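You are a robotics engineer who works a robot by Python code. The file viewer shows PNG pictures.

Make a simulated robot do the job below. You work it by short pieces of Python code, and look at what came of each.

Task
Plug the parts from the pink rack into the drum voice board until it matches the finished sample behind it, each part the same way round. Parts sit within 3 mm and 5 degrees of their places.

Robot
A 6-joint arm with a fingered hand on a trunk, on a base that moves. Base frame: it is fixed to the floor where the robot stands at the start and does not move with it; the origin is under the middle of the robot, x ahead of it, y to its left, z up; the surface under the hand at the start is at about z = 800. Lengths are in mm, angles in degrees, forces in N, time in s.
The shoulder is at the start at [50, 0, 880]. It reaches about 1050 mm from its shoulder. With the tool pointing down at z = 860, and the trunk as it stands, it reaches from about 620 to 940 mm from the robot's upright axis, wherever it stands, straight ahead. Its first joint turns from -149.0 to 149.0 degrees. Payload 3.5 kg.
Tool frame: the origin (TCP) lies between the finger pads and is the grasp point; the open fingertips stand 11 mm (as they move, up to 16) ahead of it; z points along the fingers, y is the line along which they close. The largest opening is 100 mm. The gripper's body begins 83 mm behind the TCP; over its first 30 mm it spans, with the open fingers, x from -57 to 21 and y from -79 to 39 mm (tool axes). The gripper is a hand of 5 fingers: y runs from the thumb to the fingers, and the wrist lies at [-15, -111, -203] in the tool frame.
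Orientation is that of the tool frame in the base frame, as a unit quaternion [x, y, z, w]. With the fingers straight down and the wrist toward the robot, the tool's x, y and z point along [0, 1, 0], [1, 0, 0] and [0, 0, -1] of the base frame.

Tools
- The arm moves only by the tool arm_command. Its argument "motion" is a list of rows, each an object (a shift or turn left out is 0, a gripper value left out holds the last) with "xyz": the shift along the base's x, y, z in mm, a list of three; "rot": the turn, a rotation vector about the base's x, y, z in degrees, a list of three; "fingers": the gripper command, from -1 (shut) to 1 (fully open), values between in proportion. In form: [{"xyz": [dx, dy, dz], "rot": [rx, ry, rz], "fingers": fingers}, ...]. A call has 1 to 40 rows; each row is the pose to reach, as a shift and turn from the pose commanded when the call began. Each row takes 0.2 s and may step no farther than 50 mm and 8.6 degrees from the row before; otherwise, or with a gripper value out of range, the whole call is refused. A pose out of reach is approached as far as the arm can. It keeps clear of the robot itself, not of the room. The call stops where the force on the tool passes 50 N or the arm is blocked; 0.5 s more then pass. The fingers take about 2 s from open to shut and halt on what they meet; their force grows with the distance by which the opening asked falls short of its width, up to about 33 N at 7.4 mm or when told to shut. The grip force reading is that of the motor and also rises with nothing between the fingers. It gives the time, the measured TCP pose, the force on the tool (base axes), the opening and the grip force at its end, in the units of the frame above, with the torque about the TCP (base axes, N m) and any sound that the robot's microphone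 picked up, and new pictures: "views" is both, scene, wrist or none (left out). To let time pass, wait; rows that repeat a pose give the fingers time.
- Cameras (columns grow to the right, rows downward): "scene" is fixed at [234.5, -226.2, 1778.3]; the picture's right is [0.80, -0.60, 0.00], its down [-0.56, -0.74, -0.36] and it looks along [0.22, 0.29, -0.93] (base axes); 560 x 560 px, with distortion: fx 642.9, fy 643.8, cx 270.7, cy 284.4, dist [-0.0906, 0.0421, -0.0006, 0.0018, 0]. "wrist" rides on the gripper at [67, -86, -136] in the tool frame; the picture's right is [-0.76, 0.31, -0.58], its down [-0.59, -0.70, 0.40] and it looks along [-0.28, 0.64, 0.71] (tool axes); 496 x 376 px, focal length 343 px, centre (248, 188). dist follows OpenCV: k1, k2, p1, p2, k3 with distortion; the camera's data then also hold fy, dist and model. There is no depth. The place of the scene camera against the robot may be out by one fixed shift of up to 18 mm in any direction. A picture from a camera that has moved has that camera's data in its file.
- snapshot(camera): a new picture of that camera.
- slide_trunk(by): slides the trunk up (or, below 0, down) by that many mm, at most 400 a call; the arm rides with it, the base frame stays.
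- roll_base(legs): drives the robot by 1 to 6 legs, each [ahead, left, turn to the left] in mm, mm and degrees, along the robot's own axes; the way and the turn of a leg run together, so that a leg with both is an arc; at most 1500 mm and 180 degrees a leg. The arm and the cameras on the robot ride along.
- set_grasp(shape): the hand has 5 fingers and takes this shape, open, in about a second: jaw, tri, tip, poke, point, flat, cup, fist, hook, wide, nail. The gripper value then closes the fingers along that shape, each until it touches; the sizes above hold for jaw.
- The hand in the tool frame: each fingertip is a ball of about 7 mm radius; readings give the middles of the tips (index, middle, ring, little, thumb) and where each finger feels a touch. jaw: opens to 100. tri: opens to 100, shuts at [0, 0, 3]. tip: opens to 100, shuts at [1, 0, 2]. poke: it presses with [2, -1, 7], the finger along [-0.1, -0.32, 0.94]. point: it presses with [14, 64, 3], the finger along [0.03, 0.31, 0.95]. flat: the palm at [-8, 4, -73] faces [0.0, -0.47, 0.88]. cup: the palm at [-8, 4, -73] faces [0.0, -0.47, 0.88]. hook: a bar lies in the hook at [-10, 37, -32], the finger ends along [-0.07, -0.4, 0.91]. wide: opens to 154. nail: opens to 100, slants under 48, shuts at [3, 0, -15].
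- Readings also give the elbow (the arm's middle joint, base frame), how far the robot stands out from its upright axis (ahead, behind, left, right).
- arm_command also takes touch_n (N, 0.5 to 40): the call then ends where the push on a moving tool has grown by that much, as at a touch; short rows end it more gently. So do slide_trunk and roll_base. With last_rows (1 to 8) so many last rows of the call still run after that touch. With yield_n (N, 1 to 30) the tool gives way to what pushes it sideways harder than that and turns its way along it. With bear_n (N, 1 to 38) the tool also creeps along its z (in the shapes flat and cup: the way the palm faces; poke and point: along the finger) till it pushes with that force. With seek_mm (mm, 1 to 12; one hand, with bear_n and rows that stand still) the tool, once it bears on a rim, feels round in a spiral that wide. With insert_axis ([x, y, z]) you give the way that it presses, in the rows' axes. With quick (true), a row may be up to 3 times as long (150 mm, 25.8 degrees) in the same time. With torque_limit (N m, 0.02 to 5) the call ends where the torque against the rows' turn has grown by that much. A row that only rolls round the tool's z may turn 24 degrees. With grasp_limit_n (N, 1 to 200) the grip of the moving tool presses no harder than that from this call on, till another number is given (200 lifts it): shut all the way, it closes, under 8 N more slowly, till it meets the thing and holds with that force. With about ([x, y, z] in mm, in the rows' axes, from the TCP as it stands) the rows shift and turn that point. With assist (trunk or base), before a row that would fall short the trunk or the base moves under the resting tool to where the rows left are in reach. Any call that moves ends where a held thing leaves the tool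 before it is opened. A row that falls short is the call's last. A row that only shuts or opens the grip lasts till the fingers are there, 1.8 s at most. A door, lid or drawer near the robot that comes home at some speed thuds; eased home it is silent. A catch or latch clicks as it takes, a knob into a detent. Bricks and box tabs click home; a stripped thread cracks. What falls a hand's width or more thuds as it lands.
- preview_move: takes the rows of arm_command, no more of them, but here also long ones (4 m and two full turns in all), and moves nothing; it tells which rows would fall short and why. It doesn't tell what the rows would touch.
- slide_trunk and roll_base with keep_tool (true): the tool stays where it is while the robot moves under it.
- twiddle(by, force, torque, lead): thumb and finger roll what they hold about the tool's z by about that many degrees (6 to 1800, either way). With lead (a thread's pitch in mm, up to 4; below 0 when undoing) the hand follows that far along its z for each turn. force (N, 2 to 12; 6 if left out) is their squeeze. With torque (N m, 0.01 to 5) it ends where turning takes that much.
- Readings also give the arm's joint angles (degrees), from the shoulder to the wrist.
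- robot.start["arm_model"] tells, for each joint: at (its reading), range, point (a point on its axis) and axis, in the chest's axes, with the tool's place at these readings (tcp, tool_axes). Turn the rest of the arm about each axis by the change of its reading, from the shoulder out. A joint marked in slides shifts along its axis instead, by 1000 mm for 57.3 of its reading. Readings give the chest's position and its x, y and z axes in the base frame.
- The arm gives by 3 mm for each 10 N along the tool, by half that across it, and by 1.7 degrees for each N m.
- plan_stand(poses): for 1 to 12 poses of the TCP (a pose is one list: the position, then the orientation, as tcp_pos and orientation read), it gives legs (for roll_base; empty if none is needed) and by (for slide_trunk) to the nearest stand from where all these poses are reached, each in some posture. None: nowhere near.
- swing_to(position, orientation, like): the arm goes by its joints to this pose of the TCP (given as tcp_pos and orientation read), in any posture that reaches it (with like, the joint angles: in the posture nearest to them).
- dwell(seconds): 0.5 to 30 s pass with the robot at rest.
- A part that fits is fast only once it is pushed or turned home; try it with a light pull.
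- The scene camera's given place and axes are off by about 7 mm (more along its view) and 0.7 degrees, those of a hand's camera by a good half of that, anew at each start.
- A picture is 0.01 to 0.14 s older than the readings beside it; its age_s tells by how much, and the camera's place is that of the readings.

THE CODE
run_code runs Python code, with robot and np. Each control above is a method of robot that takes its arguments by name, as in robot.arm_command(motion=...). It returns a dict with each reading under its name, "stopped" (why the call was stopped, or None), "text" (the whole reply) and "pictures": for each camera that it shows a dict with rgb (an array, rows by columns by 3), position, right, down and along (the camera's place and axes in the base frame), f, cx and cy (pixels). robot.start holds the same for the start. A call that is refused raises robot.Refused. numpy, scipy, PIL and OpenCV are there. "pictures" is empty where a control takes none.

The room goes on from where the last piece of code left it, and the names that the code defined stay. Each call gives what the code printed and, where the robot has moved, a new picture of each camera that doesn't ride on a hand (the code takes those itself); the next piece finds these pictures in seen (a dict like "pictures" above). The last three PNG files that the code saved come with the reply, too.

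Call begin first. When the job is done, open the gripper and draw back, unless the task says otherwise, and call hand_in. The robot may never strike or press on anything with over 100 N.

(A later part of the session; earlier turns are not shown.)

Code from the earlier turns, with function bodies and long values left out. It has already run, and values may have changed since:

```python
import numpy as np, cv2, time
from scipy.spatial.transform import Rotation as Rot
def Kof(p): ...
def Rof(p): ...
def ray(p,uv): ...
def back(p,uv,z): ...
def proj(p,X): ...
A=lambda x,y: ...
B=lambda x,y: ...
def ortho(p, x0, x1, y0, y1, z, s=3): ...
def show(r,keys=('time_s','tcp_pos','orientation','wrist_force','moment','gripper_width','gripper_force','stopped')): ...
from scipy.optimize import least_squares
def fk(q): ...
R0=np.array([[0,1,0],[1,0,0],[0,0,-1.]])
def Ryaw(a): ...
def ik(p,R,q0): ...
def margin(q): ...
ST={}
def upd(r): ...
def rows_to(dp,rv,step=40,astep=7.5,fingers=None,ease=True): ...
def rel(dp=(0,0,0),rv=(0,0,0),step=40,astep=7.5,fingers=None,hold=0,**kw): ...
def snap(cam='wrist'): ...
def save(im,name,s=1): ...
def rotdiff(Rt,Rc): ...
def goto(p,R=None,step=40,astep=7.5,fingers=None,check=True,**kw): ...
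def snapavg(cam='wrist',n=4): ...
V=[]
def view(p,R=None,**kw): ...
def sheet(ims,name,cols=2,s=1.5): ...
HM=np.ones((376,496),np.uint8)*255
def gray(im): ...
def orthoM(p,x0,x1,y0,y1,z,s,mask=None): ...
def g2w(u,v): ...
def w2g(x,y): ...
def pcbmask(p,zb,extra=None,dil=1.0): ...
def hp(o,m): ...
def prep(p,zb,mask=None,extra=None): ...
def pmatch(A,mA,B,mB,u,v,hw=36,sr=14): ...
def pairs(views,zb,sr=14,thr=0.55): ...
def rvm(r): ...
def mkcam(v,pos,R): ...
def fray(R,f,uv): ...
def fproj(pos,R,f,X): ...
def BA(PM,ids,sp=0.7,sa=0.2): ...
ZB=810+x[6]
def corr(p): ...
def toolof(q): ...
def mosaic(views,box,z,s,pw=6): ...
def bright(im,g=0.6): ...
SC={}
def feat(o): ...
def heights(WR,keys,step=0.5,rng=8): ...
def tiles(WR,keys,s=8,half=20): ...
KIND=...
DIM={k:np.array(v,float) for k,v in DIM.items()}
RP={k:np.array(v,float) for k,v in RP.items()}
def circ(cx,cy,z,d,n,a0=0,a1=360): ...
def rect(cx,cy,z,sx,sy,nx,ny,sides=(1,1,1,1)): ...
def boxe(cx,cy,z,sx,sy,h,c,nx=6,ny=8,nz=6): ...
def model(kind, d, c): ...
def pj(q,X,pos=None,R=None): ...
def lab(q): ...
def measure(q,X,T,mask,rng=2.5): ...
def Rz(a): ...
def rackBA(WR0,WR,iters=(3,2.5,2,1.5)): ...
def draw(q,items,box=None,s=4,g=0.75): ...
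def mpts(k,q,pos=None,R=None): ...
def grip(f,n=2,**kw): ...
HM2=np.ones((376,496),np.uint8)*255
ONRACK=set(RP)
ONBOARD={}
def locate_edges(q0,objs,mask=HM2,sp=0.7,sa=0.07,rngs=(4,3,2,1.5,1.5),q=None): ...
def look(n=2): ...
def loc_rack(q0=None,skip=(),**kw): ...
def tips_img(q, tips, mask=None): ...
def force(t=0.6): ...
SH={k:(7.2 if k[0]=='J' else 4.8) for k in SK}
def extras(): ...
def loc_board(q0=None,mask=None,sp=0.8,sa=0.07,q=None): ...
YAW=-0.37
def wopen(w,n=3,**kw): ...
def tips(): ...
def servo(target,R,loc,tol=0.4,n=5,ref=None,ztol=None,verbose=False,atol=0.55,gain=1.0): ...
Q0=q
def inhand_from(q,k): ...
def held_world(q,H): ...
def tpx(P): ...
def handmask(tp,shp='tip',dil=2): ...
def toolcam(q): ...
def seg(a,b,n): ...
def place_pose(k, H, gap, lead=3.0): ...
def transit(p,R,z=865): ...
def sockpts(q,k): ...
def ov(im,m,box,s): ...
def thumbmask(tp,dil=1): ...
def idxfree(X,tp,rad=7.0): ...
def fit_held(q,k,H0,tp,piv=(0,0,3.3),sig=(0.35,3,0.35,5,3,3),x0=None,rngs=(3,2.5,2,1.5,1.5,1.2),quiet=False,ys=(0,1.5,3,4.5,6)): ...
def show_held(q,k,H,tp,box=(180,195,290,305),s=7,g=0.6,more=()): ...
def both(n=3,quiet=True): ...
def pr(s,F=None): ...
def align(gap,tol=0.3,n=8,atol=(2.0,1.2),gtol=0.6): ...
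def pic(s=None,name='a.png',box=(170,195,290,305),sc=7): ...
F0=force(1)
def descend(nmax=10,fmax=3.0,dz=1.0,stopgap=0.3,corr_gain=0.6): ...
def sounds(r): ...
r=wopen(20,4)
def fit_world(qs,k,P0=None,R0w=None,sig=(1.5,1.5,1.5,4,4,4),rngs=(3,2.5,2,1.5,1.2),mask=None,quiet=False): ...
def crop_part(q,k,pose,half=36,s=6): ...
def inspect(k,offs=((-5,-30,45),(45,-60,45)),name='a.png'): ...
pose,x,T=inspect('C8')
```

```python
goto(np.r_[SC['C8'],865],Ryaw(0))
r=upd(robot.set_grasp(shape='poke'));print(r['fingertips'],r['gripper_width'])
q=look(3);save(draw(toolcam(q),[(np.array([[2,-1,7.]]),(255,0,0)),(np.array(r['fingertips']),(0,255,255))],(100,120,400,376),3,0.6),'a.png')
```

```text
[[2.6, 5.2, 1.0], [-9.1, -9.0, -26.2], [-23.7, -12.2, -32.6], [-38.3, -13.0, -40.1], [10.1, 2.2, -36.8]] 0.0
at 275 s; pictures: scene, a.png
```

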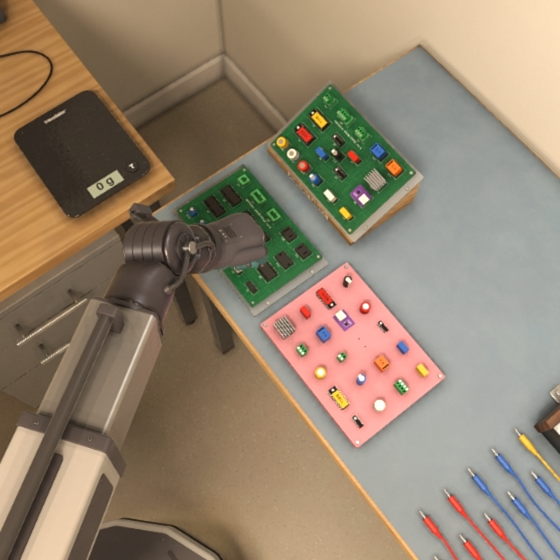

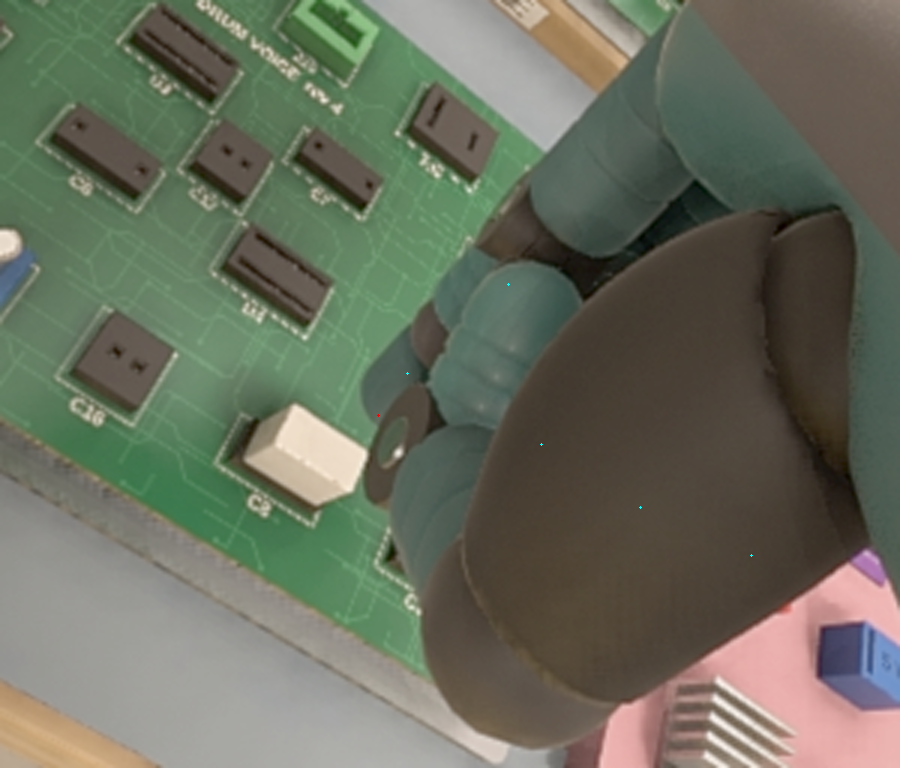

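```python
HM3=HM2.copy();cv2.fillPoly(HM3,[np.array([(212,240),(240,190),(270,200),(260,300),(205,295)])],0)
lb3=lambda:loc_board(look(2),HM3)
PK=np.array([2.4,4.5,8.0])
top=pose[0].copy()
q=servo(top+[0,0,4],Ryaw(YAW),lb3,ref=PK,tol=0.6,n=3,verbose=True);F0=force(1)
for i in range(14):
    r=rel((0,0,-1));a=sounds(r);F=force(0.6)-F0;tch=ST['r'].get('touch');q=lb3();tw,Rt=toolof(q)
    print(tw+Rt@PK-top,F,tch and tch[0],tips()[0],a,sounds(ST['r']))
    if F[2]>14: break
save(draw(q,[],(170,195,290,305),6,0.6),'b.png')
rel((0,0,20),step=8)
pose,x,T=inspect('C8')
```

```text
servo [ -3.4   -3.11 -20.47] [-0.33 -0.17 -0.53] 179 0.06
servo [-0.85 -0.15  0.82] [-0.29 -0.11 -0.01] 166 0.05
servo [-0.17 -1.    0.97] [-0.29 -0.11 -0.02] 170 0.07
servo [-0.43  0.14  0.13] [-0.28 -0.13 -0.01] 169 0.07
[-0.04  0.17  3.13] [-0.9  0.5 -0.6] None [3.5 1.7 0.4] [] []
[0.07 0.42 1.87] [-0.3 -0.5  0.3] None [3.5 1.7 0.4] [] []
[0.2  0.68 0.72] [-1.3 -1.  -0.6] None [3.5 1.7 0.4] [] []
[-0.28  0.06 -0.43] [0.1 0.  1.1] [5.1, 4.3, 8.4] [ 2.5 -0.4 -1.1] [] []
[-0.01 -0.03 -0.32] [-1.8 -0.1  2.2] [5.4, 3.2, 8.1] [ 3.4  1.8 -0.6] [] []
[ 0.3 -0.1 -0.3] [-3.7  0.5  5.4] [5.9, 5.5, 8.1] [ 3.4  1.8 -0.6] [] []
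[ 0.23  0.02 -0.51] [-1.7 -1.5  7.7] [4.8, 4.7, 7.9] [3.  1.6 0.4] [] []
[-1.04  1.1  -4.33] [-0.6 -0.5 -0.7] None [ 3.9 -3.8 -1.2] [] []
[-1.62  1.14 -3.91] [-7.4  2.8  4.2] [5.6, 1.3, 3.5] [ 3.3 -2.  -1.1] [] []
[-1.74  1.04 -4.25] [-8.8  2.9  5.5] [5.4, 2.1, 4.1] [ 3.  -2.4 -2.5] [] []
[-1.13  0.62 -4.88] [-4.4  0.8  6.2] [6.9, 0.6, 3.2] [ 4.1 -3.  -1.9] [] []
[-1.93  0.79 -4.62] [-7.5  0.4  7.6] [5.5, 1.6, 3.7] [ 3.  -2.7 -1.5] [] []
[-0.95  0.44 -6.13] [-4.4  0.  10. ] [5.8, 1.7, 2.9] [ 4.1 -3.9 -3.2] [] []
[-0.83  0.03 -8.45] [-2.7 -0.8  4.2] [7.3, 1.8, -0.5] [ 4.3 -6.4 -2.8] [] []
placed C8 offset [-0.11  0.09  1.58] turn [0.9 1.3 1.2] sd [0.1 0.  0.2 0.4 0.3 0.3] 157 0.27
at 307 s; pictures: scene, b.png, a.png
```

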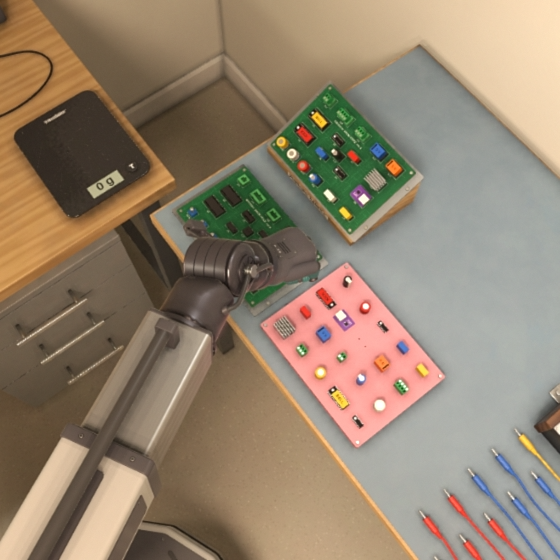

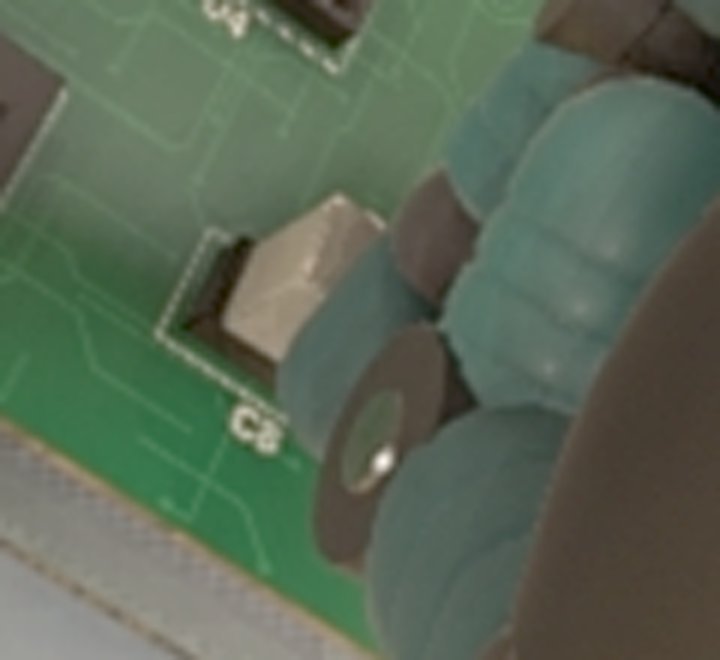

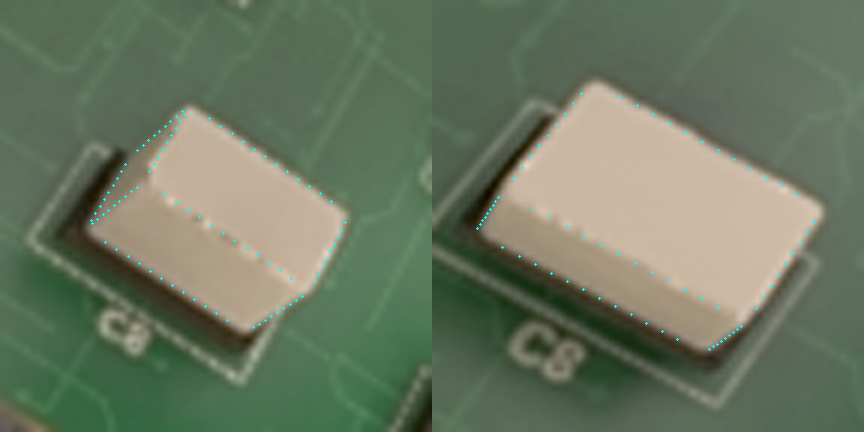

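```python
SCR=np.array([(551.5,266.5,ZB+.5),(550.2,62.2,ZB+.5),(419.2,267.2,ZB+.5),(417.5,63.2,ZB+.5)])
obs=[(14,0,(59.1,16.8)),(14,3,(183.2,329.1)),(13,1,(205.9,135.5)),(13,3,(98.6,279.5)),(15,0,(136.4,74.1)),(15,2,(10,224)),(15,3,(249,364.5))]
cV={i:corr(V[i]) for i in(10,11,12,13,14,15,16)};c0=SCR.mean(0)
f=lambda z:np.concatenate([pj(cV[i],(rvm(z[3:])@(SCR[j]-c0)+c0+z[:3])[None])[0]-u for i,j,u in obs])
s_=least_squares(f,[180,0,60,0,-35,0]);print(s_.x,s_.fun)
RS=rvm(s_.x[3:]);TS=c0+s_.x[:3]
def tosample(q): return mkcam(q,RS.T@(q['position']-TS)+c0,RS.T@Rof(q))
keep=dict(ONBOARD);ONBOARD.update({k:None for k in SC})
QS=[]
for i in cV:
    q=loc_board(tosample(cV[i]),HM,sp=1.5,sa=0.3);print(i,q['info'])
    if not q['info'].get('bad'): QS.append(q)
ONBOARD=keep
SEAT={};T=[]
for k in SC:
    z0=ZB+{'R':8,'J':7.2}.get(k[0],5)+DIM[KIND[k]][2]
    qs=[q for q in QS if (lambda u:8<u[0]<488 and 8<u[1]<368 and HM[int(u[1]),int(u[0])])(pj(q,np.r_[SC[k],z0][None])[0])]
    best=None
    for dz in(-2,0,2):
        pose,x=fit_world(qs,k,P0=np.r_[SC[k],z0+dz],sig=(0.4,0.4,3,0.5,0.5,0.5),mask=HM,quiet=True)
        sc=0
        for q in qs:
            X,Tt=mpts(k,q,*pose);m,n,w=measure(q,X,Tt,HM,1.5);sc+=(w*np.exp(-((pj(q,X)-m)**2).sum(1)/0.5)).sum()
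        if best is None or sc>best[0]: best=(sc,pose,x)
    pose=best[1];SEAT[k]=pose[0][2]-ZB;print(k,len(qs),'top',round(SEAT[k],2),'bottom',round(SEAT[k]-DIM[KIND[k]][2],2),best[2][:2])
    q=min(qs,key=lambda q:np.linalg.norm(q['position']-pose[0]));T.append(crop_part(q,k,pose,36,4))
sheet(T,'a.png',cols=5,s=1)
```

```text
[188.55  -2.51  50.52   0.02 -27.98   0.01] [ 1.17 -0.07  0.06  0.29  0.72 -0.66  0.3  -1.09 -0.41  0.3  -0.68  0.59 -1.2   0.64]
10 {'d': array([ 0.3 , -0.83, -0.23,  0.08, -0.06, -0.04]), 'n': 81, 'med': 0.09}
11 {'d': array([ 0.17, -1.93, -0.49,  0.22,  0.09, -0.04]), 'n': 131, 'med': 0.06}
12 {'d': array([ 0.68, -1.63,  0.02,  0.21,  0.21, -0.02]), 'n': 131, 'med': 0.05}
13 {'d': array([ 0.66, -0.37, -0.3 ,  0.08, -0.02, -0.04]), 'n': 148, 'med': 0.08}
14 {'d': array([ 0.02, -2.11, -0.33,  0.32,  0.04, -0.12]), 'n': 200, 'med': 0.06}
15 {'d': array([ 0.06, -0.68,  0.11,  0.16,  0.15, -0.03]), 'n': 171, 'med': 0.05}
16 {'d': array([ 0.28, -1.38, -0.56,  0.15, -0.01, -0.1 ]), 'n': 79, 'med': 0.04}
J13 3 top 20.95 bottom 7.23 [0.17 0.13]
J14 3 top 20.99 bottom 7.42 [ 0.21 -0.04]
J15 5 top 21.22 bottom 7.33 [0.16 0.14]
K10 3 top 19.79 bottom 5.18 [0.07 0.08]
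K11 3 top 19.76 bottom 5.16 [-0.02  0.14]
U1 3 top 9.21 bottom 5.45 [0.12 0.06]
U3 5 top 9.19 bottom 5.17 [-0.86 -0.08]
C7 4 top 18.41 bottom 5.12 [0.16 0.02]
H12 3 top 17.76 bottom 3.29 [-0.13 -0.49]
C17 4 top 25.82 bottom 5.97 [0.09 0.12]
U2 4 top 9.87 bottom 6.11 [-0.23  0.06]
C6 3 top 18.68 bottom 5.39 [0.12 0.1 ]
U4 6 top 9.41 bottom 5.38 [-0.87 -0.1 ]
M5 4 top 6.88 bottom 5.24 [-0.02  0.25]
RV18 3 top 22.41 bottom 7.57 [0.01 0.01]
RV19 3 top 22.3 bottom 7.47 [0.02 0.04]
RV20 5 top 22.57 bottom 7.73 [0.01 0.1 ]
C16 5 top 25.83 bottom 5.98 [ 0.08 -0.05]
C8 4 top 18.43 bottom 5.14 [0.11 0.08]
C9 4 top 18.47 bottom 5.18 [0.19 0.14]
at 307 s; pictures: a.png
```

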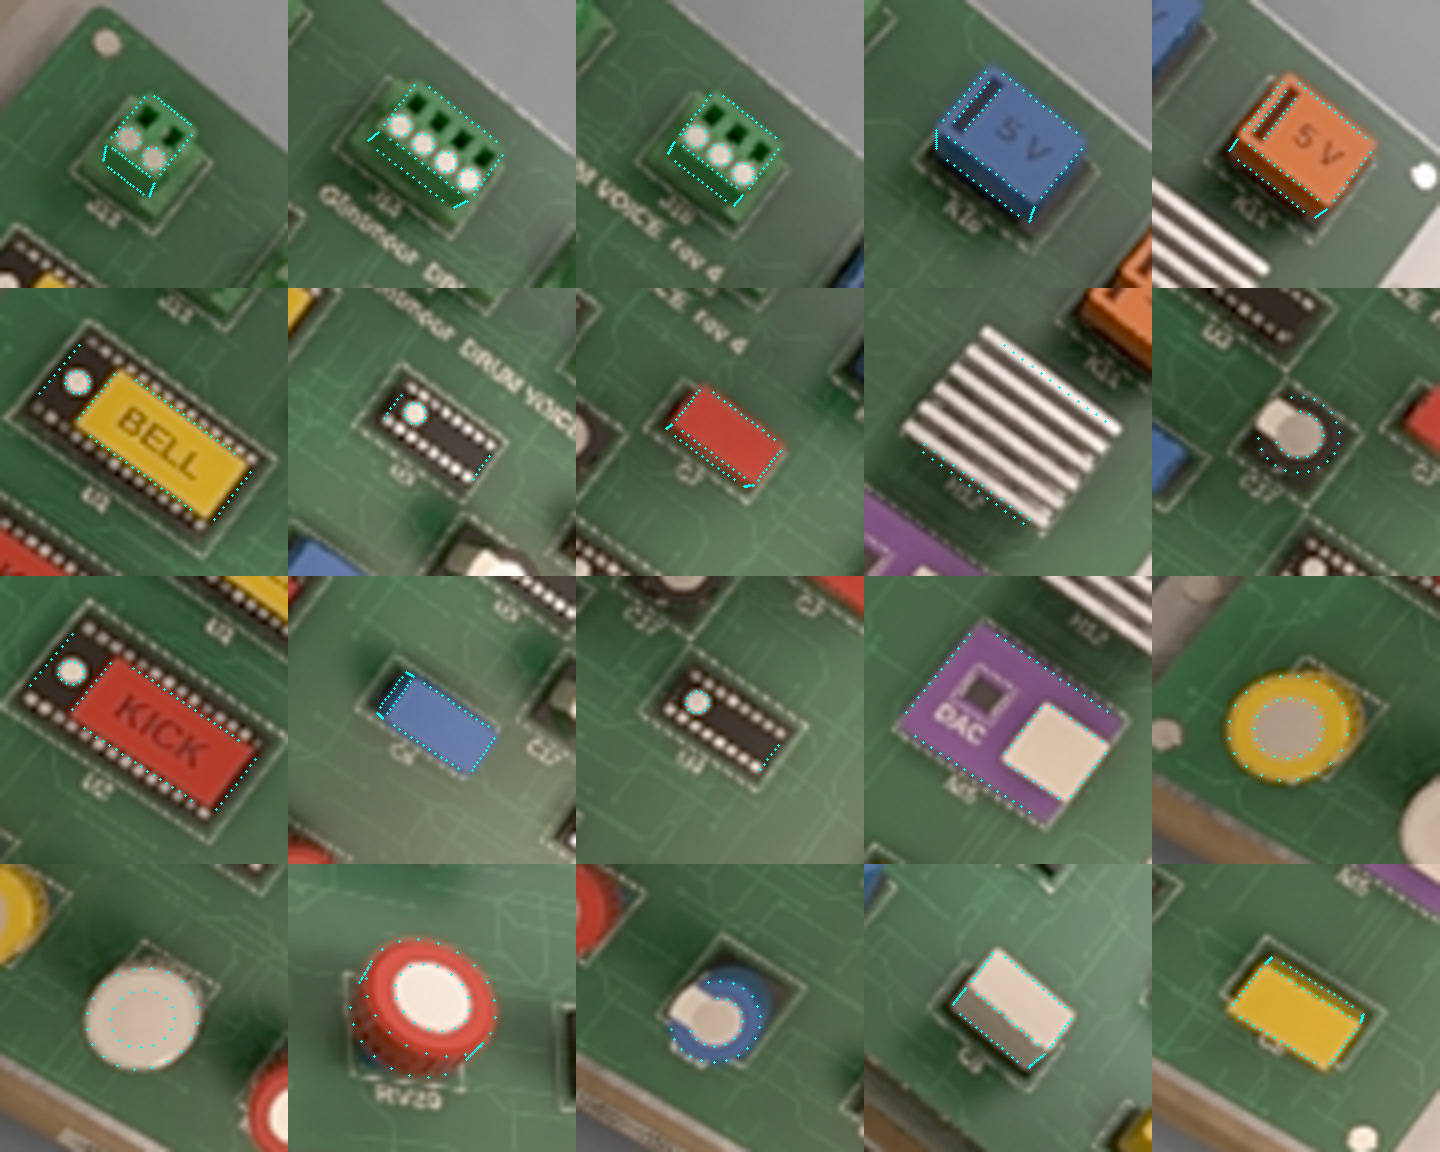

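```python
DIM['dip'][5]=0.05
for kk in('U3','U4'): RP[kk][0]+=0.9
for kk in SH: SH[kk]={'J':7.3,'R':7.6}.get(kk[0],5.15)
upd(robot.set_grasp(shape='tip'));wopen(20)
k='C8';qs=[]
for o,a in(((-30,-95,50),0),((-10,-20,35),40),((30,-60,40),70),((-45,-10,35),-40)):
    try: goto(np.r_[SC[k],ZB]+o,Ryaw(a),step=25);qs.append(loc_board(look(3)));print(qs[-1]['info'])
    except RuntimeError as e: print(e)
pose,x=fit_world(qs,k);print(pose[0][2]-ZB)
sheet([crop_part(q,k,pose,30,7) for q in qs],'a.png',cols=4,s=1)
```

```text
{'d': array([ 0.49,  0.2 ,  0.39,  0.03,  0.01, -0.01]), 'n': 168, 'med': 0.07}
{'d': array([-0.4 ,  0.03, -0.3 ,  0.07,  0.08,  0.04]), 'n': 132, 'med': 0.08}
{'d': array([-0.35, -0.22, -0.43,  0.05, -0.06, -0.1 ]), 'n': 175, 'med': 0.09}
{'d': array([-0.1 ,  1.43, -0.1 ,  0.01,  0.01, -0.05]), 'n': 179, 'med': 0.05}
placed C8 offset [0.28 0.06 0.33] turn [0.4 1.9 1.7] sd [0.  0.  0.1 0.3 0.3 0.3] 284 0.29
18.77252018846059
at 320 s; pictures: scene, a.png
```

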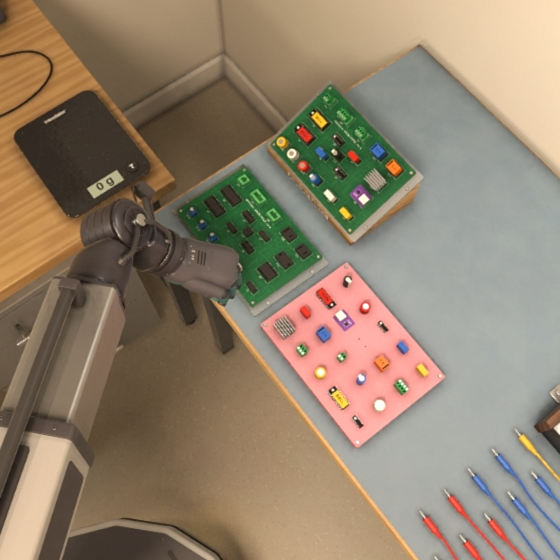

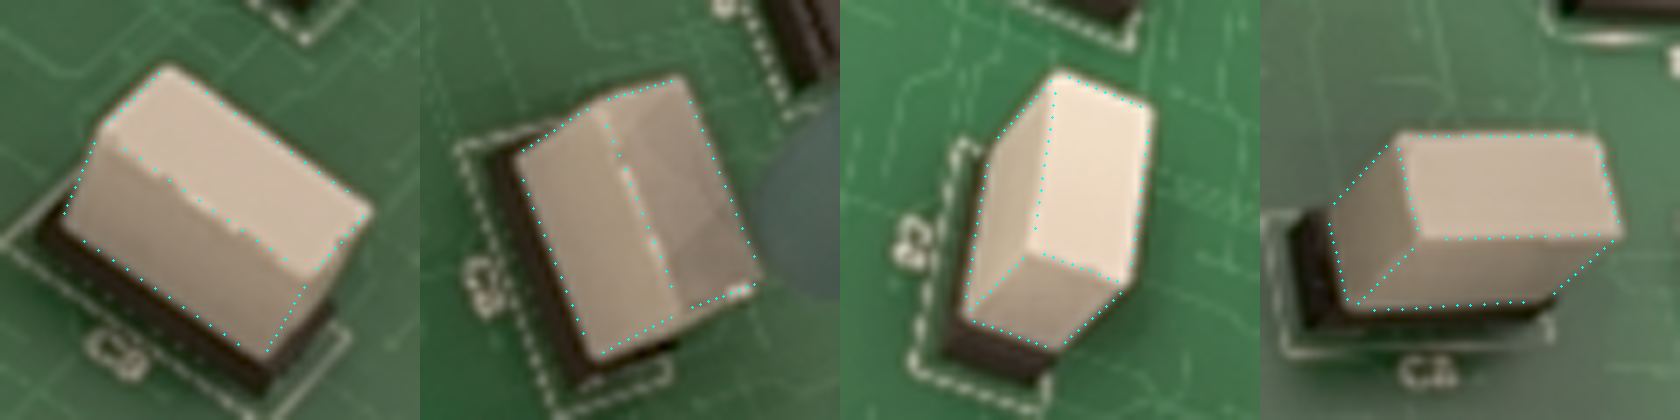

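```python
goto(np.r_[SC[k],850],Ryaw(0))
lb=lambda:loc_board(look(2))
Rg=rvm([0,-4,0])@Ryaw(YAW)
print(Rg)
top=pose[0].copy();RP['C8']=np.r_[top,YAW]
q=servo(top+[0,0,10],Rg,lb,ref=np.array([0.4,2.5,1.0]),tol=0.8,n=2)
q=servo(top,Rg,lb,ref=np.array([0.4,2.5,-1.0]),tol=0.5,n=3,verbose=True);F0=force(1)
H0=inhand_from(q,k);print(H0[0])
r=wopen(5.5,6,grasp_limit_n=8);print(r['gripper_width'],r['gripper_force'],tips().ravel(),r.get('touch'),force()-F0)
HS={'k':k,'H0':H0,'x':np.zeros(6),'piv':(0,0,3.3),'sig':(0.35,3,0.35,5,3,3)}
s=both();pr(s);pic()
```

```text
[[ 0.01  1.    0.07]
 [ 1.   -0.01  0.  ]
 [ 0.    0.07 -1.  ]]
servo [  0.34  -0.66 -11.65] [-0.07  0.26 -0.09] 165 0.07
servo [-0.21 -0.11 -0.96] [-0.05  0.25 -0.07] 156 0.08
[ 0.29  2.22 -0.05]
8.8 7.7 [ 0.6 11.3  2.   0.4 -8.6  2. ] [[1.1, 6.2, 1.4], None, None, None, [-0.3, -2.8, 2.2]] [-0.8 -1.5  1.3]
e [-0.4   0.59] gap 0.50 ang [3.  1.1 1.2] x [-0.1 -0.4 -0.3  1.1  3.  -1. ]  157
at 330 s; pictures: scene, a.png
```

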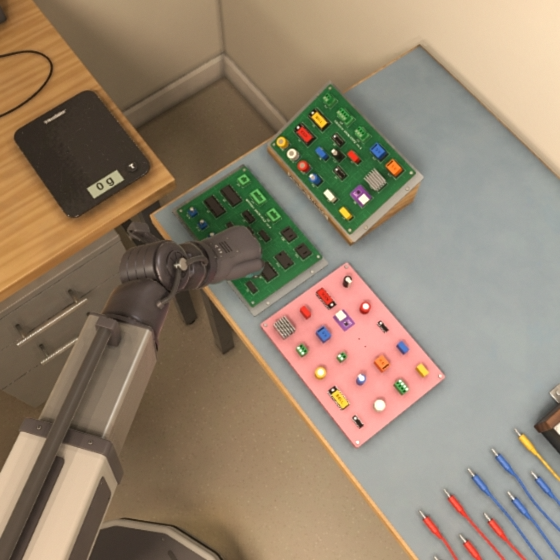

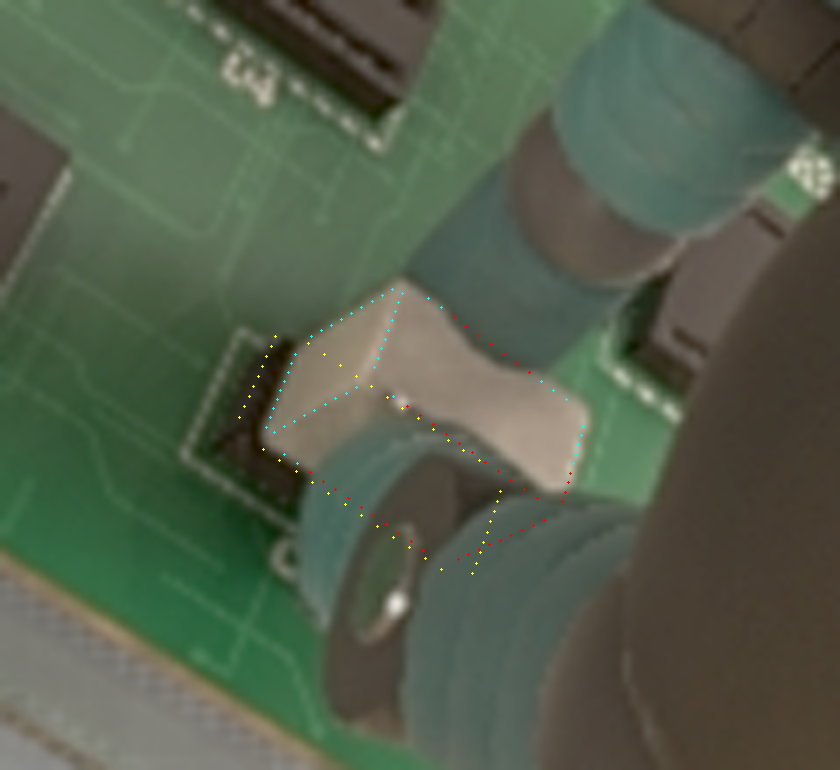

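```python
for i in range(3):
    rel((0,0,1));F=force(1.5)-F0;s=both();pr(s,F);print(toolof(s['q'])[0],ST['r']['gripper_width'],ST['r']['gripper_force'],sounds(ST['r']))
    if F[2]<-3: break
```

```text
e [-0.64  0.6 ] gap 0.51 ang [3.1 2.9 1.5] x [ 0.2  0.  -0.1  2.9  3.1 -1.3] F [ 0.7  0.  -0.4] 156
[429.79 124.52 831.16] 8.9 7.9 []
e [-1.01  0.66] gap 2.97 ang [3.  0.7 1.7] x [ 0.   0.1 -0.2  0.7  3.1 -1.5] F [-0.1 -0.9  0.7] 161
[428.88 124.82 833.46] 8.8 8.1 []
e [-1.05  0.87] gap 3.86 ang [3.  0.6 2.3] x [ 0.  -0.1 -0.2  0.6  3.1 -2. ] F [-0.3  0.1  0.8] 161
[428.97 125.01 834.34] 8.8 8.0 []
at 337 s; pictures: scene
```

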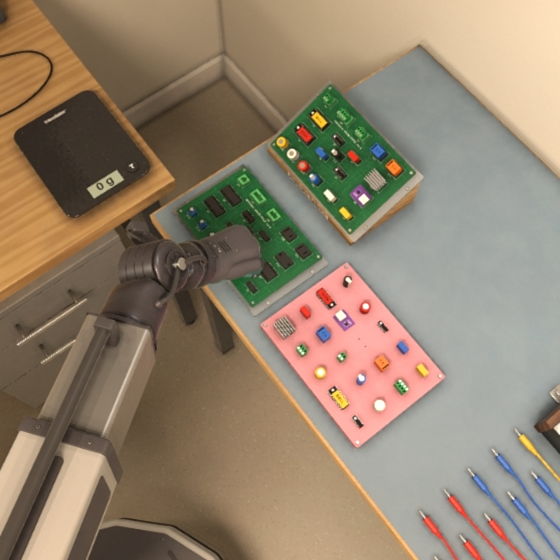

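```python
s=align(4.0,tol=0.35,n=4,atol=(3.5,2.5));F0=force(1.5)
s=descend(nmax=7,stopgap=0.6)
for i in range(8):
    r=rel((0,0,-1));a=sounds(r);F=force(0.8)-F0;s=both();pr(s,F);print(a,sounds(ST['r']),toolof(s['q'])[0],ST['r']['gripper_force'],tips().ravel())
    if F[2]>13 or s['gap']<-2.5: break
pic()
```

```text
e [-1.06  0.87] gap 3.84 ang [3.  0.7 2.2] x [ 0.  -0.1 -0.2  0.6  3.1 -2. ]  161
e [0.3 0.2] gap 3.47 ang [3.1 2.2 0.6] x [ 0.2  0.   0.   2.2  3.1 -0.4]  163
e [ 0.02 -0.07] gap 3.91 ang [ 0.8 -0.6  0.5] x [ 0.2  0.   0.1  0.9  3.2 -0.8]  155
e [-0.12 -0.31] gap 4.18 ang [ 0.7 -1.   1.1] x [ 0.  -0.2 -0.2  0.4  3.2 -1.3] F [ 0.  -1.4  0.4] 155
e [-0.1   0.22] gap 2.91 ang [ 1.1 -0.4  1. ] x [ 0.  -0.  -0.1  1.   3.5 -1.2] F [-0.1  0.6  1.8] 154
e [-0.37  0.36] gap 1.76 ang [0.6 0.5 0.5] x [ 0.1 -0.  -0.1  1.9  3.  -0.8] F [-0.5  0.   0. ] 154
e [-0.17  0.3 ] gap 0.69 ang [1.4 1.9 0.6] x [ 0.1 -0.1 -0.   3.3  3.8 -0.9] F [-1.5  1.1  1.1] 149
e [0.06 0.08] gap -0.21 ang [3.  2.3 1.4] x [ 0.1  0.5 -0.   3.7  5.4 -1.5] F [-1.8  0.   1.9] 150
e [ 0.18 -0.08] gap -0.56 ang [2.7 3.6 1.7] x [-0.1  0.7 -0.1  5.   5.2 -1.9] F [-1.1  0.7  1.6] 150
[] [] [429.96 124.43 830.04] 7.8 [ 0.8 11.6  1.9  0.4 -7.6  1.4]
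e [ 0.31 -0.1 ] gap -0.80 ang [3.1 2.9 1.3] x [-0.   1.3 -0.1  4.4  5.6 -1.4] F [0.  2.  5.1] 150
[] [] [429.36 124.24 829.73] 8.2 [ 2.  10.9  3.1  0.4 -7.6  1.4]
e [ 0.41 -0.17] gap -0.86 ang [2.7 2.8 1.7] x [-0.2  1.3 -0.1  4.3  5.2 -1.9] F [-0.8  0.1  5.4] 150
[] [] [429.42 124.41 829.63] 7.9 [ 2.  10.9  3.1  0.4 -7.6  1.4]
e [ 0.81 -0.36] gap -1.22 ang [2.5 2.4 2.1] x [-0.3  1.4 -0.1  3.9  5.  -2.2] F [-0.1 -0.2  9. ] 150
[] [] [429.72 124.4  829.2 ] 8.1 [ 2.  10.9  3.1  1.  -8.2  1. ]
e [ 1.5  -0.95] gap -1.66 ang [-0.3  0.   2.4] x [-0.2  1.3 -0.2  1.5  2.2 -2.7] F [-1.7  0.8 10.1] 150
[] [] [429.94 124.28 828.69] 8.1 [ 2.  10.9  3.1  1.  -8.2  1. ]
e [ 3.26 -1.98] gap -4.46 ang [0.4 0.7 1.6] x [-0.8  2.8 -0.4  2.2  3.  -1.9] F [-0.6  0.5  3.6] 144
[] [] [430.38 123.75 825.55] 7.8 [ 2.2 10.3  3.2  1.4 -8.8  2. ]
at 360 s; pictures: scene, a.png
```

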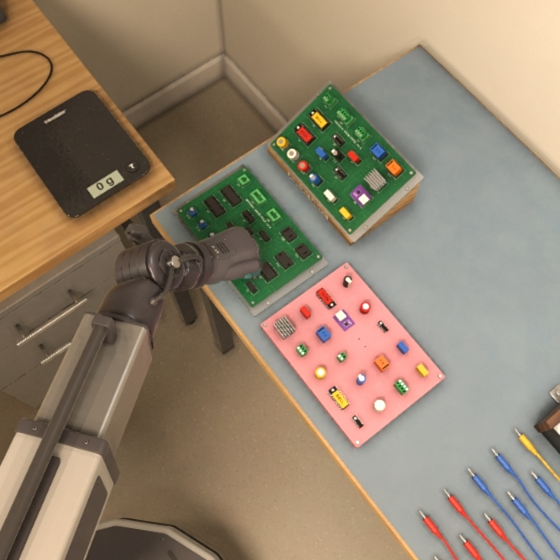

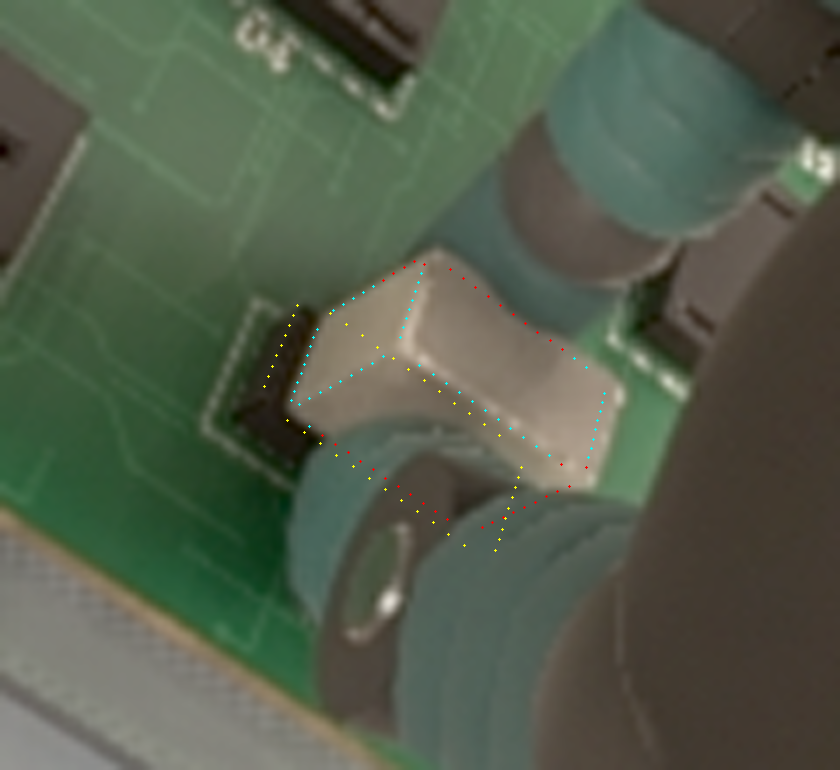

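```python
def relook():
    q=lb();p,x=fit_world([q],k,sig=(0.5,0.5,3,3,3,3),mask=thumbmask(tips(),2)&handmask(tips(),dil=0)|(thumbmask(tips(),2)&np.tile((np.arange(496)<232).astype(np.uint8)*255,(376,1))),quiet=True);return q,x
for i in range(4):
    rel((0,0,1));F=force(1.5)-F0;q,x=relook();print(toolof(q)[0],x,F,sounds(ST['r']))
    if F[2]<-3 or x[2]>1.2: break
```

```text
[430.38 123.75 825.52] [-0.72  0.4   1.16 -0.72 -0.89  0.84] [-1.1 -0.5  3. ] []
[430.33 123.93 825.84] [-0.74  0.45  1.04 -0.74 -0.86  1.02] [-1.  -0.7  1.5] []
[430.42 124.37 826.55] [-1.12  0.02  0.82  2.21 -3.38  1.99] [-1.3  0.7  0.7] []
[429.68 123.86 827.51] [-0.51 -0.73  0.65  1.21 -3.31  2.01] [0.1 0.5 0.9] []
at 370 s; pictures: scene
```

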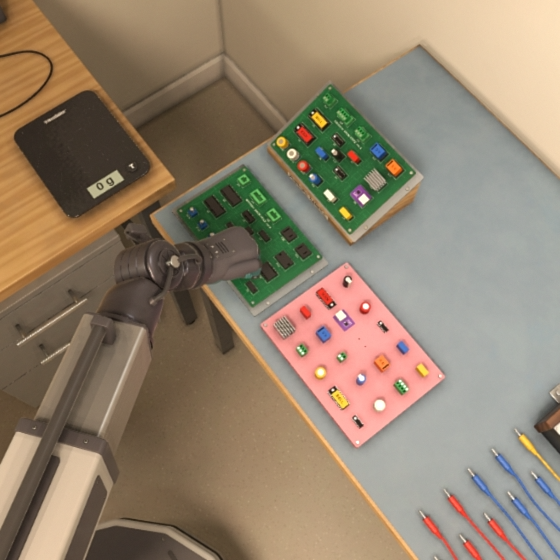

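```python
for i in range(4):
    rel((0,0,-1));F=force(1)-F0
    if F[2]>2.5: break
print(F);wopen(20,4);rel((0,0,28),step=8)
upd(robot.set_grasp(shape='poke'));upd(robot.dwell(seconds=1.5));print(tips())
d=np.array([-0.1,-0.32,0.94]);d/=np.linalg.norm(d);dw=Ryaw(YAW)@d;ax=np.cross(dw,[0,0,-1]);RPK=rvm(ax/np.linalg.norm(ax)*np.degrees(np.arcsin(np.linalg.norm(ax))))@Ryaw(YAW)
PK=np.array([3.2,2.0,0.3])+7.5*d
top=np.r_[SC[k],ZB+18.7]
goto(top+[0,0,14]-RPK@PK,RPK)
q=servo(top+[0,0,3],RPK,lb3,ref=PK,tol=0.6,n=3,verbose=True);F0=force(1);t0=tips()[0]
for i in range(16):
    r=rel((0,0,-1));a=sounds(r);F=force(0.6)-F0;tch=ST['r'].get('touch');q=lb3();tw,Rt=toolof(q)
    print(tw+Rt@PK-top,F,tch and (tw+Rt@np.array(tch[0])-top),tips()[0],a,sounds(ST['r']))
    if F[2]>20 or np.linalg.norm(tips()[0]-t0)>3.5: break
save(draw(q,[],(170,195,290,305),6,0.6),'b.png')
rel((0,0,20),step=8)
```

```text
[-0.9  0.4  2.9]
[[  2.8   1.    0.5]
 [  7.4  -2.8 -39. ]]
servo [ -0.    -0.38 -10.67] [0.07 0.27 0.17] 145 0.08
servo [0.63 0.01 0.59] [0.1  0.25 0.21] 141 0.09
servo [-0.3  0.1 -0.2] [0.09 0.25 0.19] 143 0.08
[0.35 0.13 2.07] [-1.1  0.7 -1. ] None [2.8 1.  0.5] [] []
[0.38 0.39 0.99] [-1.   1.  -0.6] None [2.8 1.  0.5] [] []
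[ 0.42  0.63 -0.1 ] [-0.5  0.5  0.1] None [2.8 1.  0.5] [] []
[ 0.4   0.64 -0.1 ] [-0.6  0.1 -0.1] None [2.8 1.  0.5] [] []
[-0.15  0.42 -1.22] [-0.4  1.4  2.1] [ 1.73 -2.27  0.18] [2.8 1.  0.5] ['heard: snap'] []
[ 0.82  0.14 -1.82] [0.4 1.1 3.7] [ 1.17 -1.57  0.74] [2.8 1.  0.5] [] []
[ 2.02 -0.62 -2.36] [3.6 1.5 3.7] [ 2.53 -2.52 -0.92] [ 4.1  0.4 -1.3] [] []
[ 2.13  0.43 -2.41] [7.1 1.  8.7] [ 3.23 -1.8   0.37] [ 2.9  0.4 -0.4] [] []
[ 2.09  0.25 -2.43] [7.1 1.3 8. ] [ 2.06 -2.88  0.18] [ 3.1 -0.7  0. ] [] []
[ 1.82  0.3  -2.74] [ 6.9  0.9 11.2] [ 1.26 -1.98 -1.61] [ 7.7  1.1 -0.2] [] []
at 404 s; pictures: scene, b.png
```

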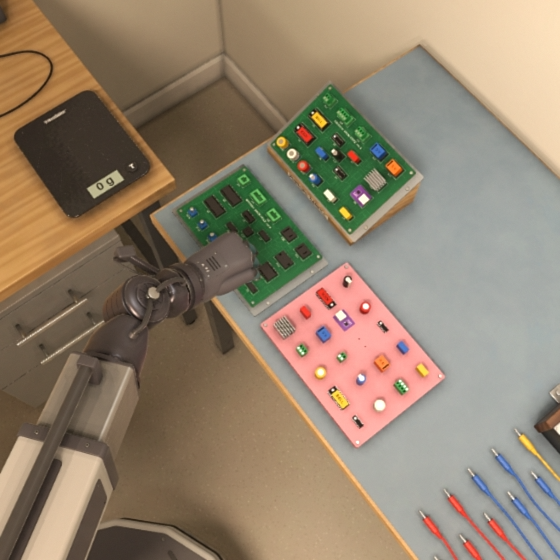

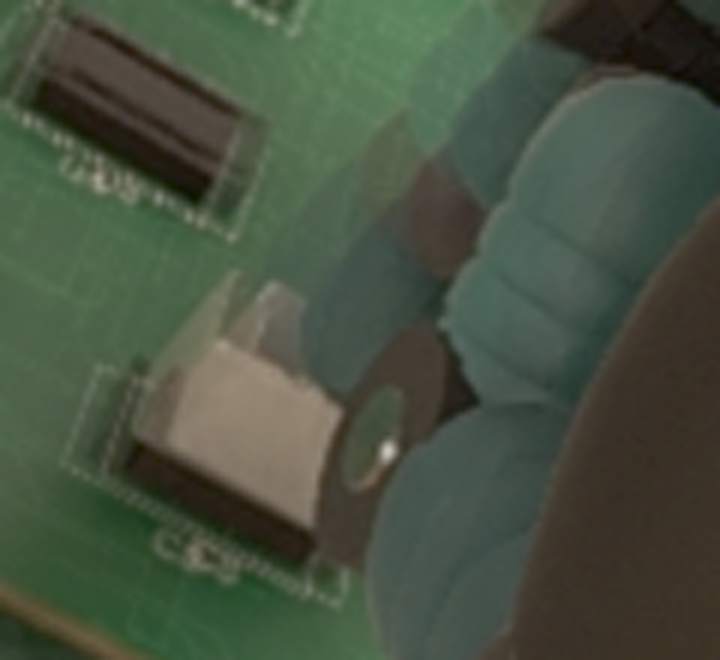

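```python
print(sounds(ST['r']))
goto(np.r_[SC[k],ZB+55],Ryaw(0))
upd(robot.set_grasp(shape='tip'));wopen(20)
def inspect(k,offs=(((-25,-70,50),0),((25,-55,45),60),((-40,-10,45),-40)),name='a.png',**kw):
    qs=[]
    for o,a in offs:
        try: goto(np.r_[SC[k],ZB]+o,Ryaw(a),step=25);qs.append(loc_board(look(2)))
        except RuntimeError as e: print(str(e)[:80])
    pose,x=fit_world(qs,k,P0=np.r_[SC[k],ZB+SEAT[k]],**kw);T=[crop_part(q,k,pose,32,6) for q in qs]
    if name: sheet(T,name,cols=len(T),s=1)
    return pose,x,T
pose,x,T=inspect('C8')
```

```text
[]
placed C8 offset [ 0.21 -0.01  0.3 ] turn [0.4 1.5 0.8] sd [0.  0.  0.1 0.4 0.3 0.3] 241 0.32
at 417 s; pictures: scene, a.png
```

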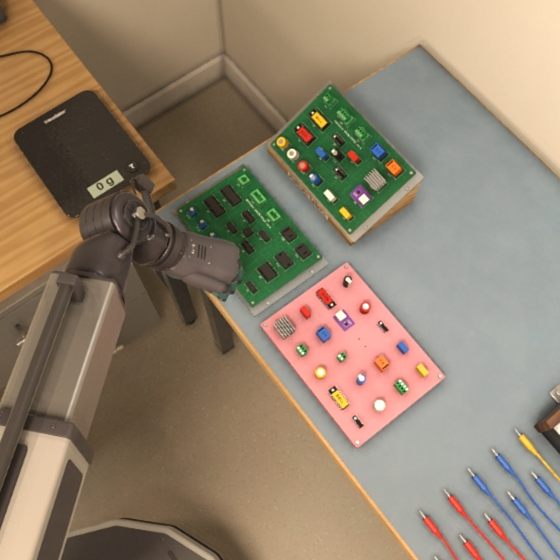

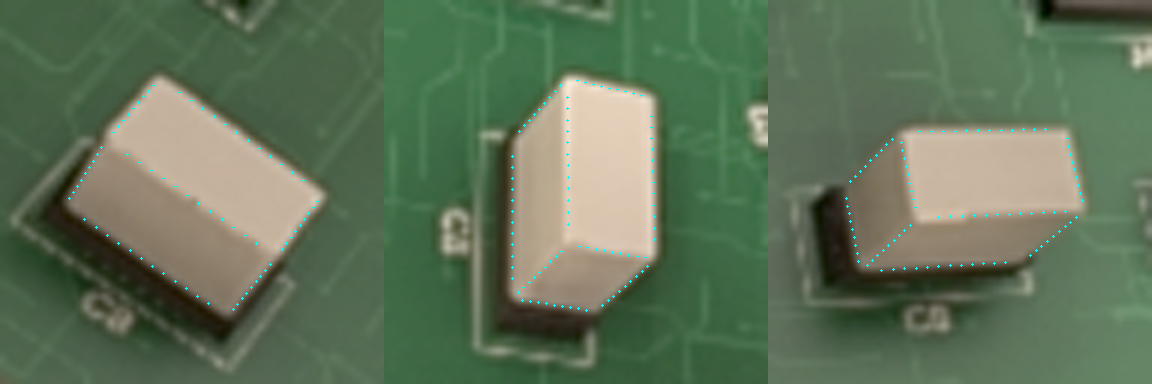

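```python
SND=[]
def upd(r):
    ST['r']=r; ST['p']=np.array(r['tcp_pos'],float); ST['R']=Rot.from_quat(r['orientation']).as_matrix()
    for l in r['text'].split('\n'):
        if l.startswith('heard'): SND.append((r['time_s'],l));print('*** ',r['time_s'],l)
    return r
goto(np.r_[SC[k],850],Ryaw(0))
Rg=rvm([0,-3,0])@Ryaw(YAW)
top=pose[0].copy();RP['C8']=np.r_[top,YAW]
q=servo(top+[0,0,10],Rg,lb,ref=np.array([0.4,2.0,1.0]),tol=0.8,n=2)
q=servo(top,Rg,lb,ref=np.array([0.4,2.0,-1.0]),tol=0.4,n=4);F0=force(2)
H0=inhand_from(q,k);print(H0[0])
r=wopen(5.5,6,grasp_limit_n=8);print(r['gripper_width'],r['gripper_force'],tips().ravel(),force()-F0)
HS={'k':k,'H0':H0,'x':np.zeros(6),'piv':(0,0,3.3),'sig':(0.35,3,0.35,5,3,3)}
s=both();pr(s);print(toolof(s['q'])[0])
for i in range(5):
    rel((0,0,0.7));F=force(2)-F0;s=both();pr(s,F);print(toolof(s['q'])[0])
    if F[2]<-3 or s['gap']>2: break
```

```text
[ 0.41  1.34 -0.92]
5.2 0.9 [  1.2  11.1   3.    0.4 -11.1   3.3] [-0.7  0.5  0.9]
e [-0.41  0.49] gap 0.41 ang [2.8 2.7 0.9] x [-0.  -0.  -0.3  2.7  2.8 -0.8]  156
[430.92 124.69 830.08]
e [-0.71  0.71] gap 0.99 ang [2.7 1.8 0.8] x [ 0.6 -0.4 -0.1  1.8  2.7 -0.7] F [0.8 0.4 0.2] 157
[430.75 124.33 830.87]
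e [-0.95  0.84] gap 1.49 ang [2.2 1.2 0.9] x [ 0.8 -0.8  0.1  1.2  2.3 -0.8] F [-1.1  0.1 -1.9] 158
[430.8  124.37 831.51]
e [-0.96  0.83] gap 1.48 ang [2.2 1.4 0.8] x [ 0.8 -0.8  0.1  1.4  2.2 -0.7] F [-0.6  0.1 -2. ] 158
[430.8  124.37 831.53]
e [-1.2   0.93] gap 1.60 ang [2.7 2.6 0.7] x [ 1.  -0.7  0.3  2.6  2.8 -0.6] F [ 0.   1.3 -4.3] 159
[430.74 124.07 831.81]
at 442 s; pictures: scene
```

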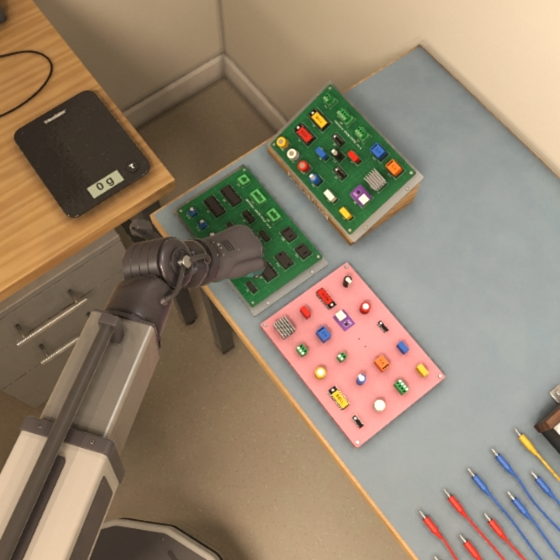

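```python
rel((0,0,-1.8));print(force()-F0,ST['r']['gripper_force']);wopen(20,4);rel((0,0,30),step=8)
LATCH={'C8'}
RACKZ=810.9
def width(k): return DIM[KIND[k]][0]
def pick(k,yaw=0,depth=4.5,yc=1.8,tilt=0,gf=8,under=3.5,clear=11,dy=0,zmin=13.1,hover=True):
    global F0,HS,Q0
    w=width(k);Rg=Rz(yaw+YAW)@rvm([0,-tilt,0])@R0
    top=RP[k][:3].copy();zt=max(top[2]-depth+3,RACKZ+zmin)
    tgt=np.r_[top[:2],zt]-Rz(yaw+YAW)@np.array([yc,0.5+dy,0])
    hz=top[2]+17
    if hover: transit(np.r_[tgt[:2],hz],Rg)
    if abs(np.linalg.norm(tips()[0]-tips()[1])-14-(w+clear))>2.5: wopen(w+clear)
    q=servo(np.r_[tgt[:2],hz],Rg,loc_rack,tol=0.8,ztol=1.5,n=3);F0=force(1)
    r=rel((0,0,zt+1.5-toolof(q)[0][2]),step=5,touch_n=3)
    if r['stopped']: rel((0,0,3));raise RuntimeError('touched on the way down')
    q=servo(tgt,Rg,loc_rack,tol=0.45,ztol=0.6,n=5,atol=0.8);Q0=q;H0=inhand_from(q,k);print('err',q['err'],'H0',H0[0],'F',force()-F0)
    r=wopen(max(w-under,0),6,grasp_limit_n=gf);r=upd(robot.dwell(seconds=1.5));print('grip',r['gripper_width'],r['gripper_force'],tips().ravel(),np.array(r['wrist_force'])-F0)
    HS={'k':k,'H0':H0,'x':np.zeros(6),'piv':(0,H0[0][1],3.0),'sig':(0.35,3,0.35,5,3,3)}
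    if KIND[k]=='kn': HS['sig']=(0.7,3,0.35,5,3,0.01)
    if KIND[k]=='el': HS['sig']=(0.7,3,0.35,5,3,3)
    return held('grasped')
def held(tag='',n=3,full=False):
    q=look(n);tp=tips();H,x=fit_held(q,HS['k'],HS['H0'],tp,piv=HS['piv'],sig=HS['sig'],x0=None if full else HS['x']);HS['x']=x;HS['H']=H
    return show_held(q,HS['k'],H,tp,(180,195,290,305),6)
def lift(h=30):
    for d in(2,3,4): r=rel((0,0,d),step=3);print('lift',(force(0.5)-F0).round(1),end=' ')
    r=rel((0,0,h-9),step=8);print(r['gripper_width'],r['gripper_force'],tips().ravel());ONRACK.discard(HS['k'])
    return held('lifted')
a=pick('RV20',depth=5.5,clear=10);b=lift();sheet([a,b],'a.png',s=1)
```

```text
[-0.1  0.7  0.4] 7.8
err [ 0.2  -0.12  0.49] H0 [ 0.61  1.59 -1.18] F [ 0.7  0.5 -0.2]
grip 17.3 7.9 [  0.7  13.5   2.4  -0.3 -11.7   2.4] [-0.7  1.2  0.5]
held RV20 x [ 0.44 -0.05  0.08  3.19  1.19 -0.  ] sd [0.15 0.22 0.32 0.99 0.65 0.01] n 38 med 0.22 score 26.6
lift [-0.4  0.8  0.6] lift [-0.2  0.8 -0.4] lift [0.4 1.1 1. ] 17.6 8.4 [  0.7  13.5   2.4   0.9 -12.4   2.9]
held RV20 x [0.57 0.16 0.1  2.4  1.22 0.  ] sd [0.14 0.2  0.32 0.81 0.57 0.01] n 39 med 0.15 score 31.7
at 470 s; pictures: scene, a.png
```

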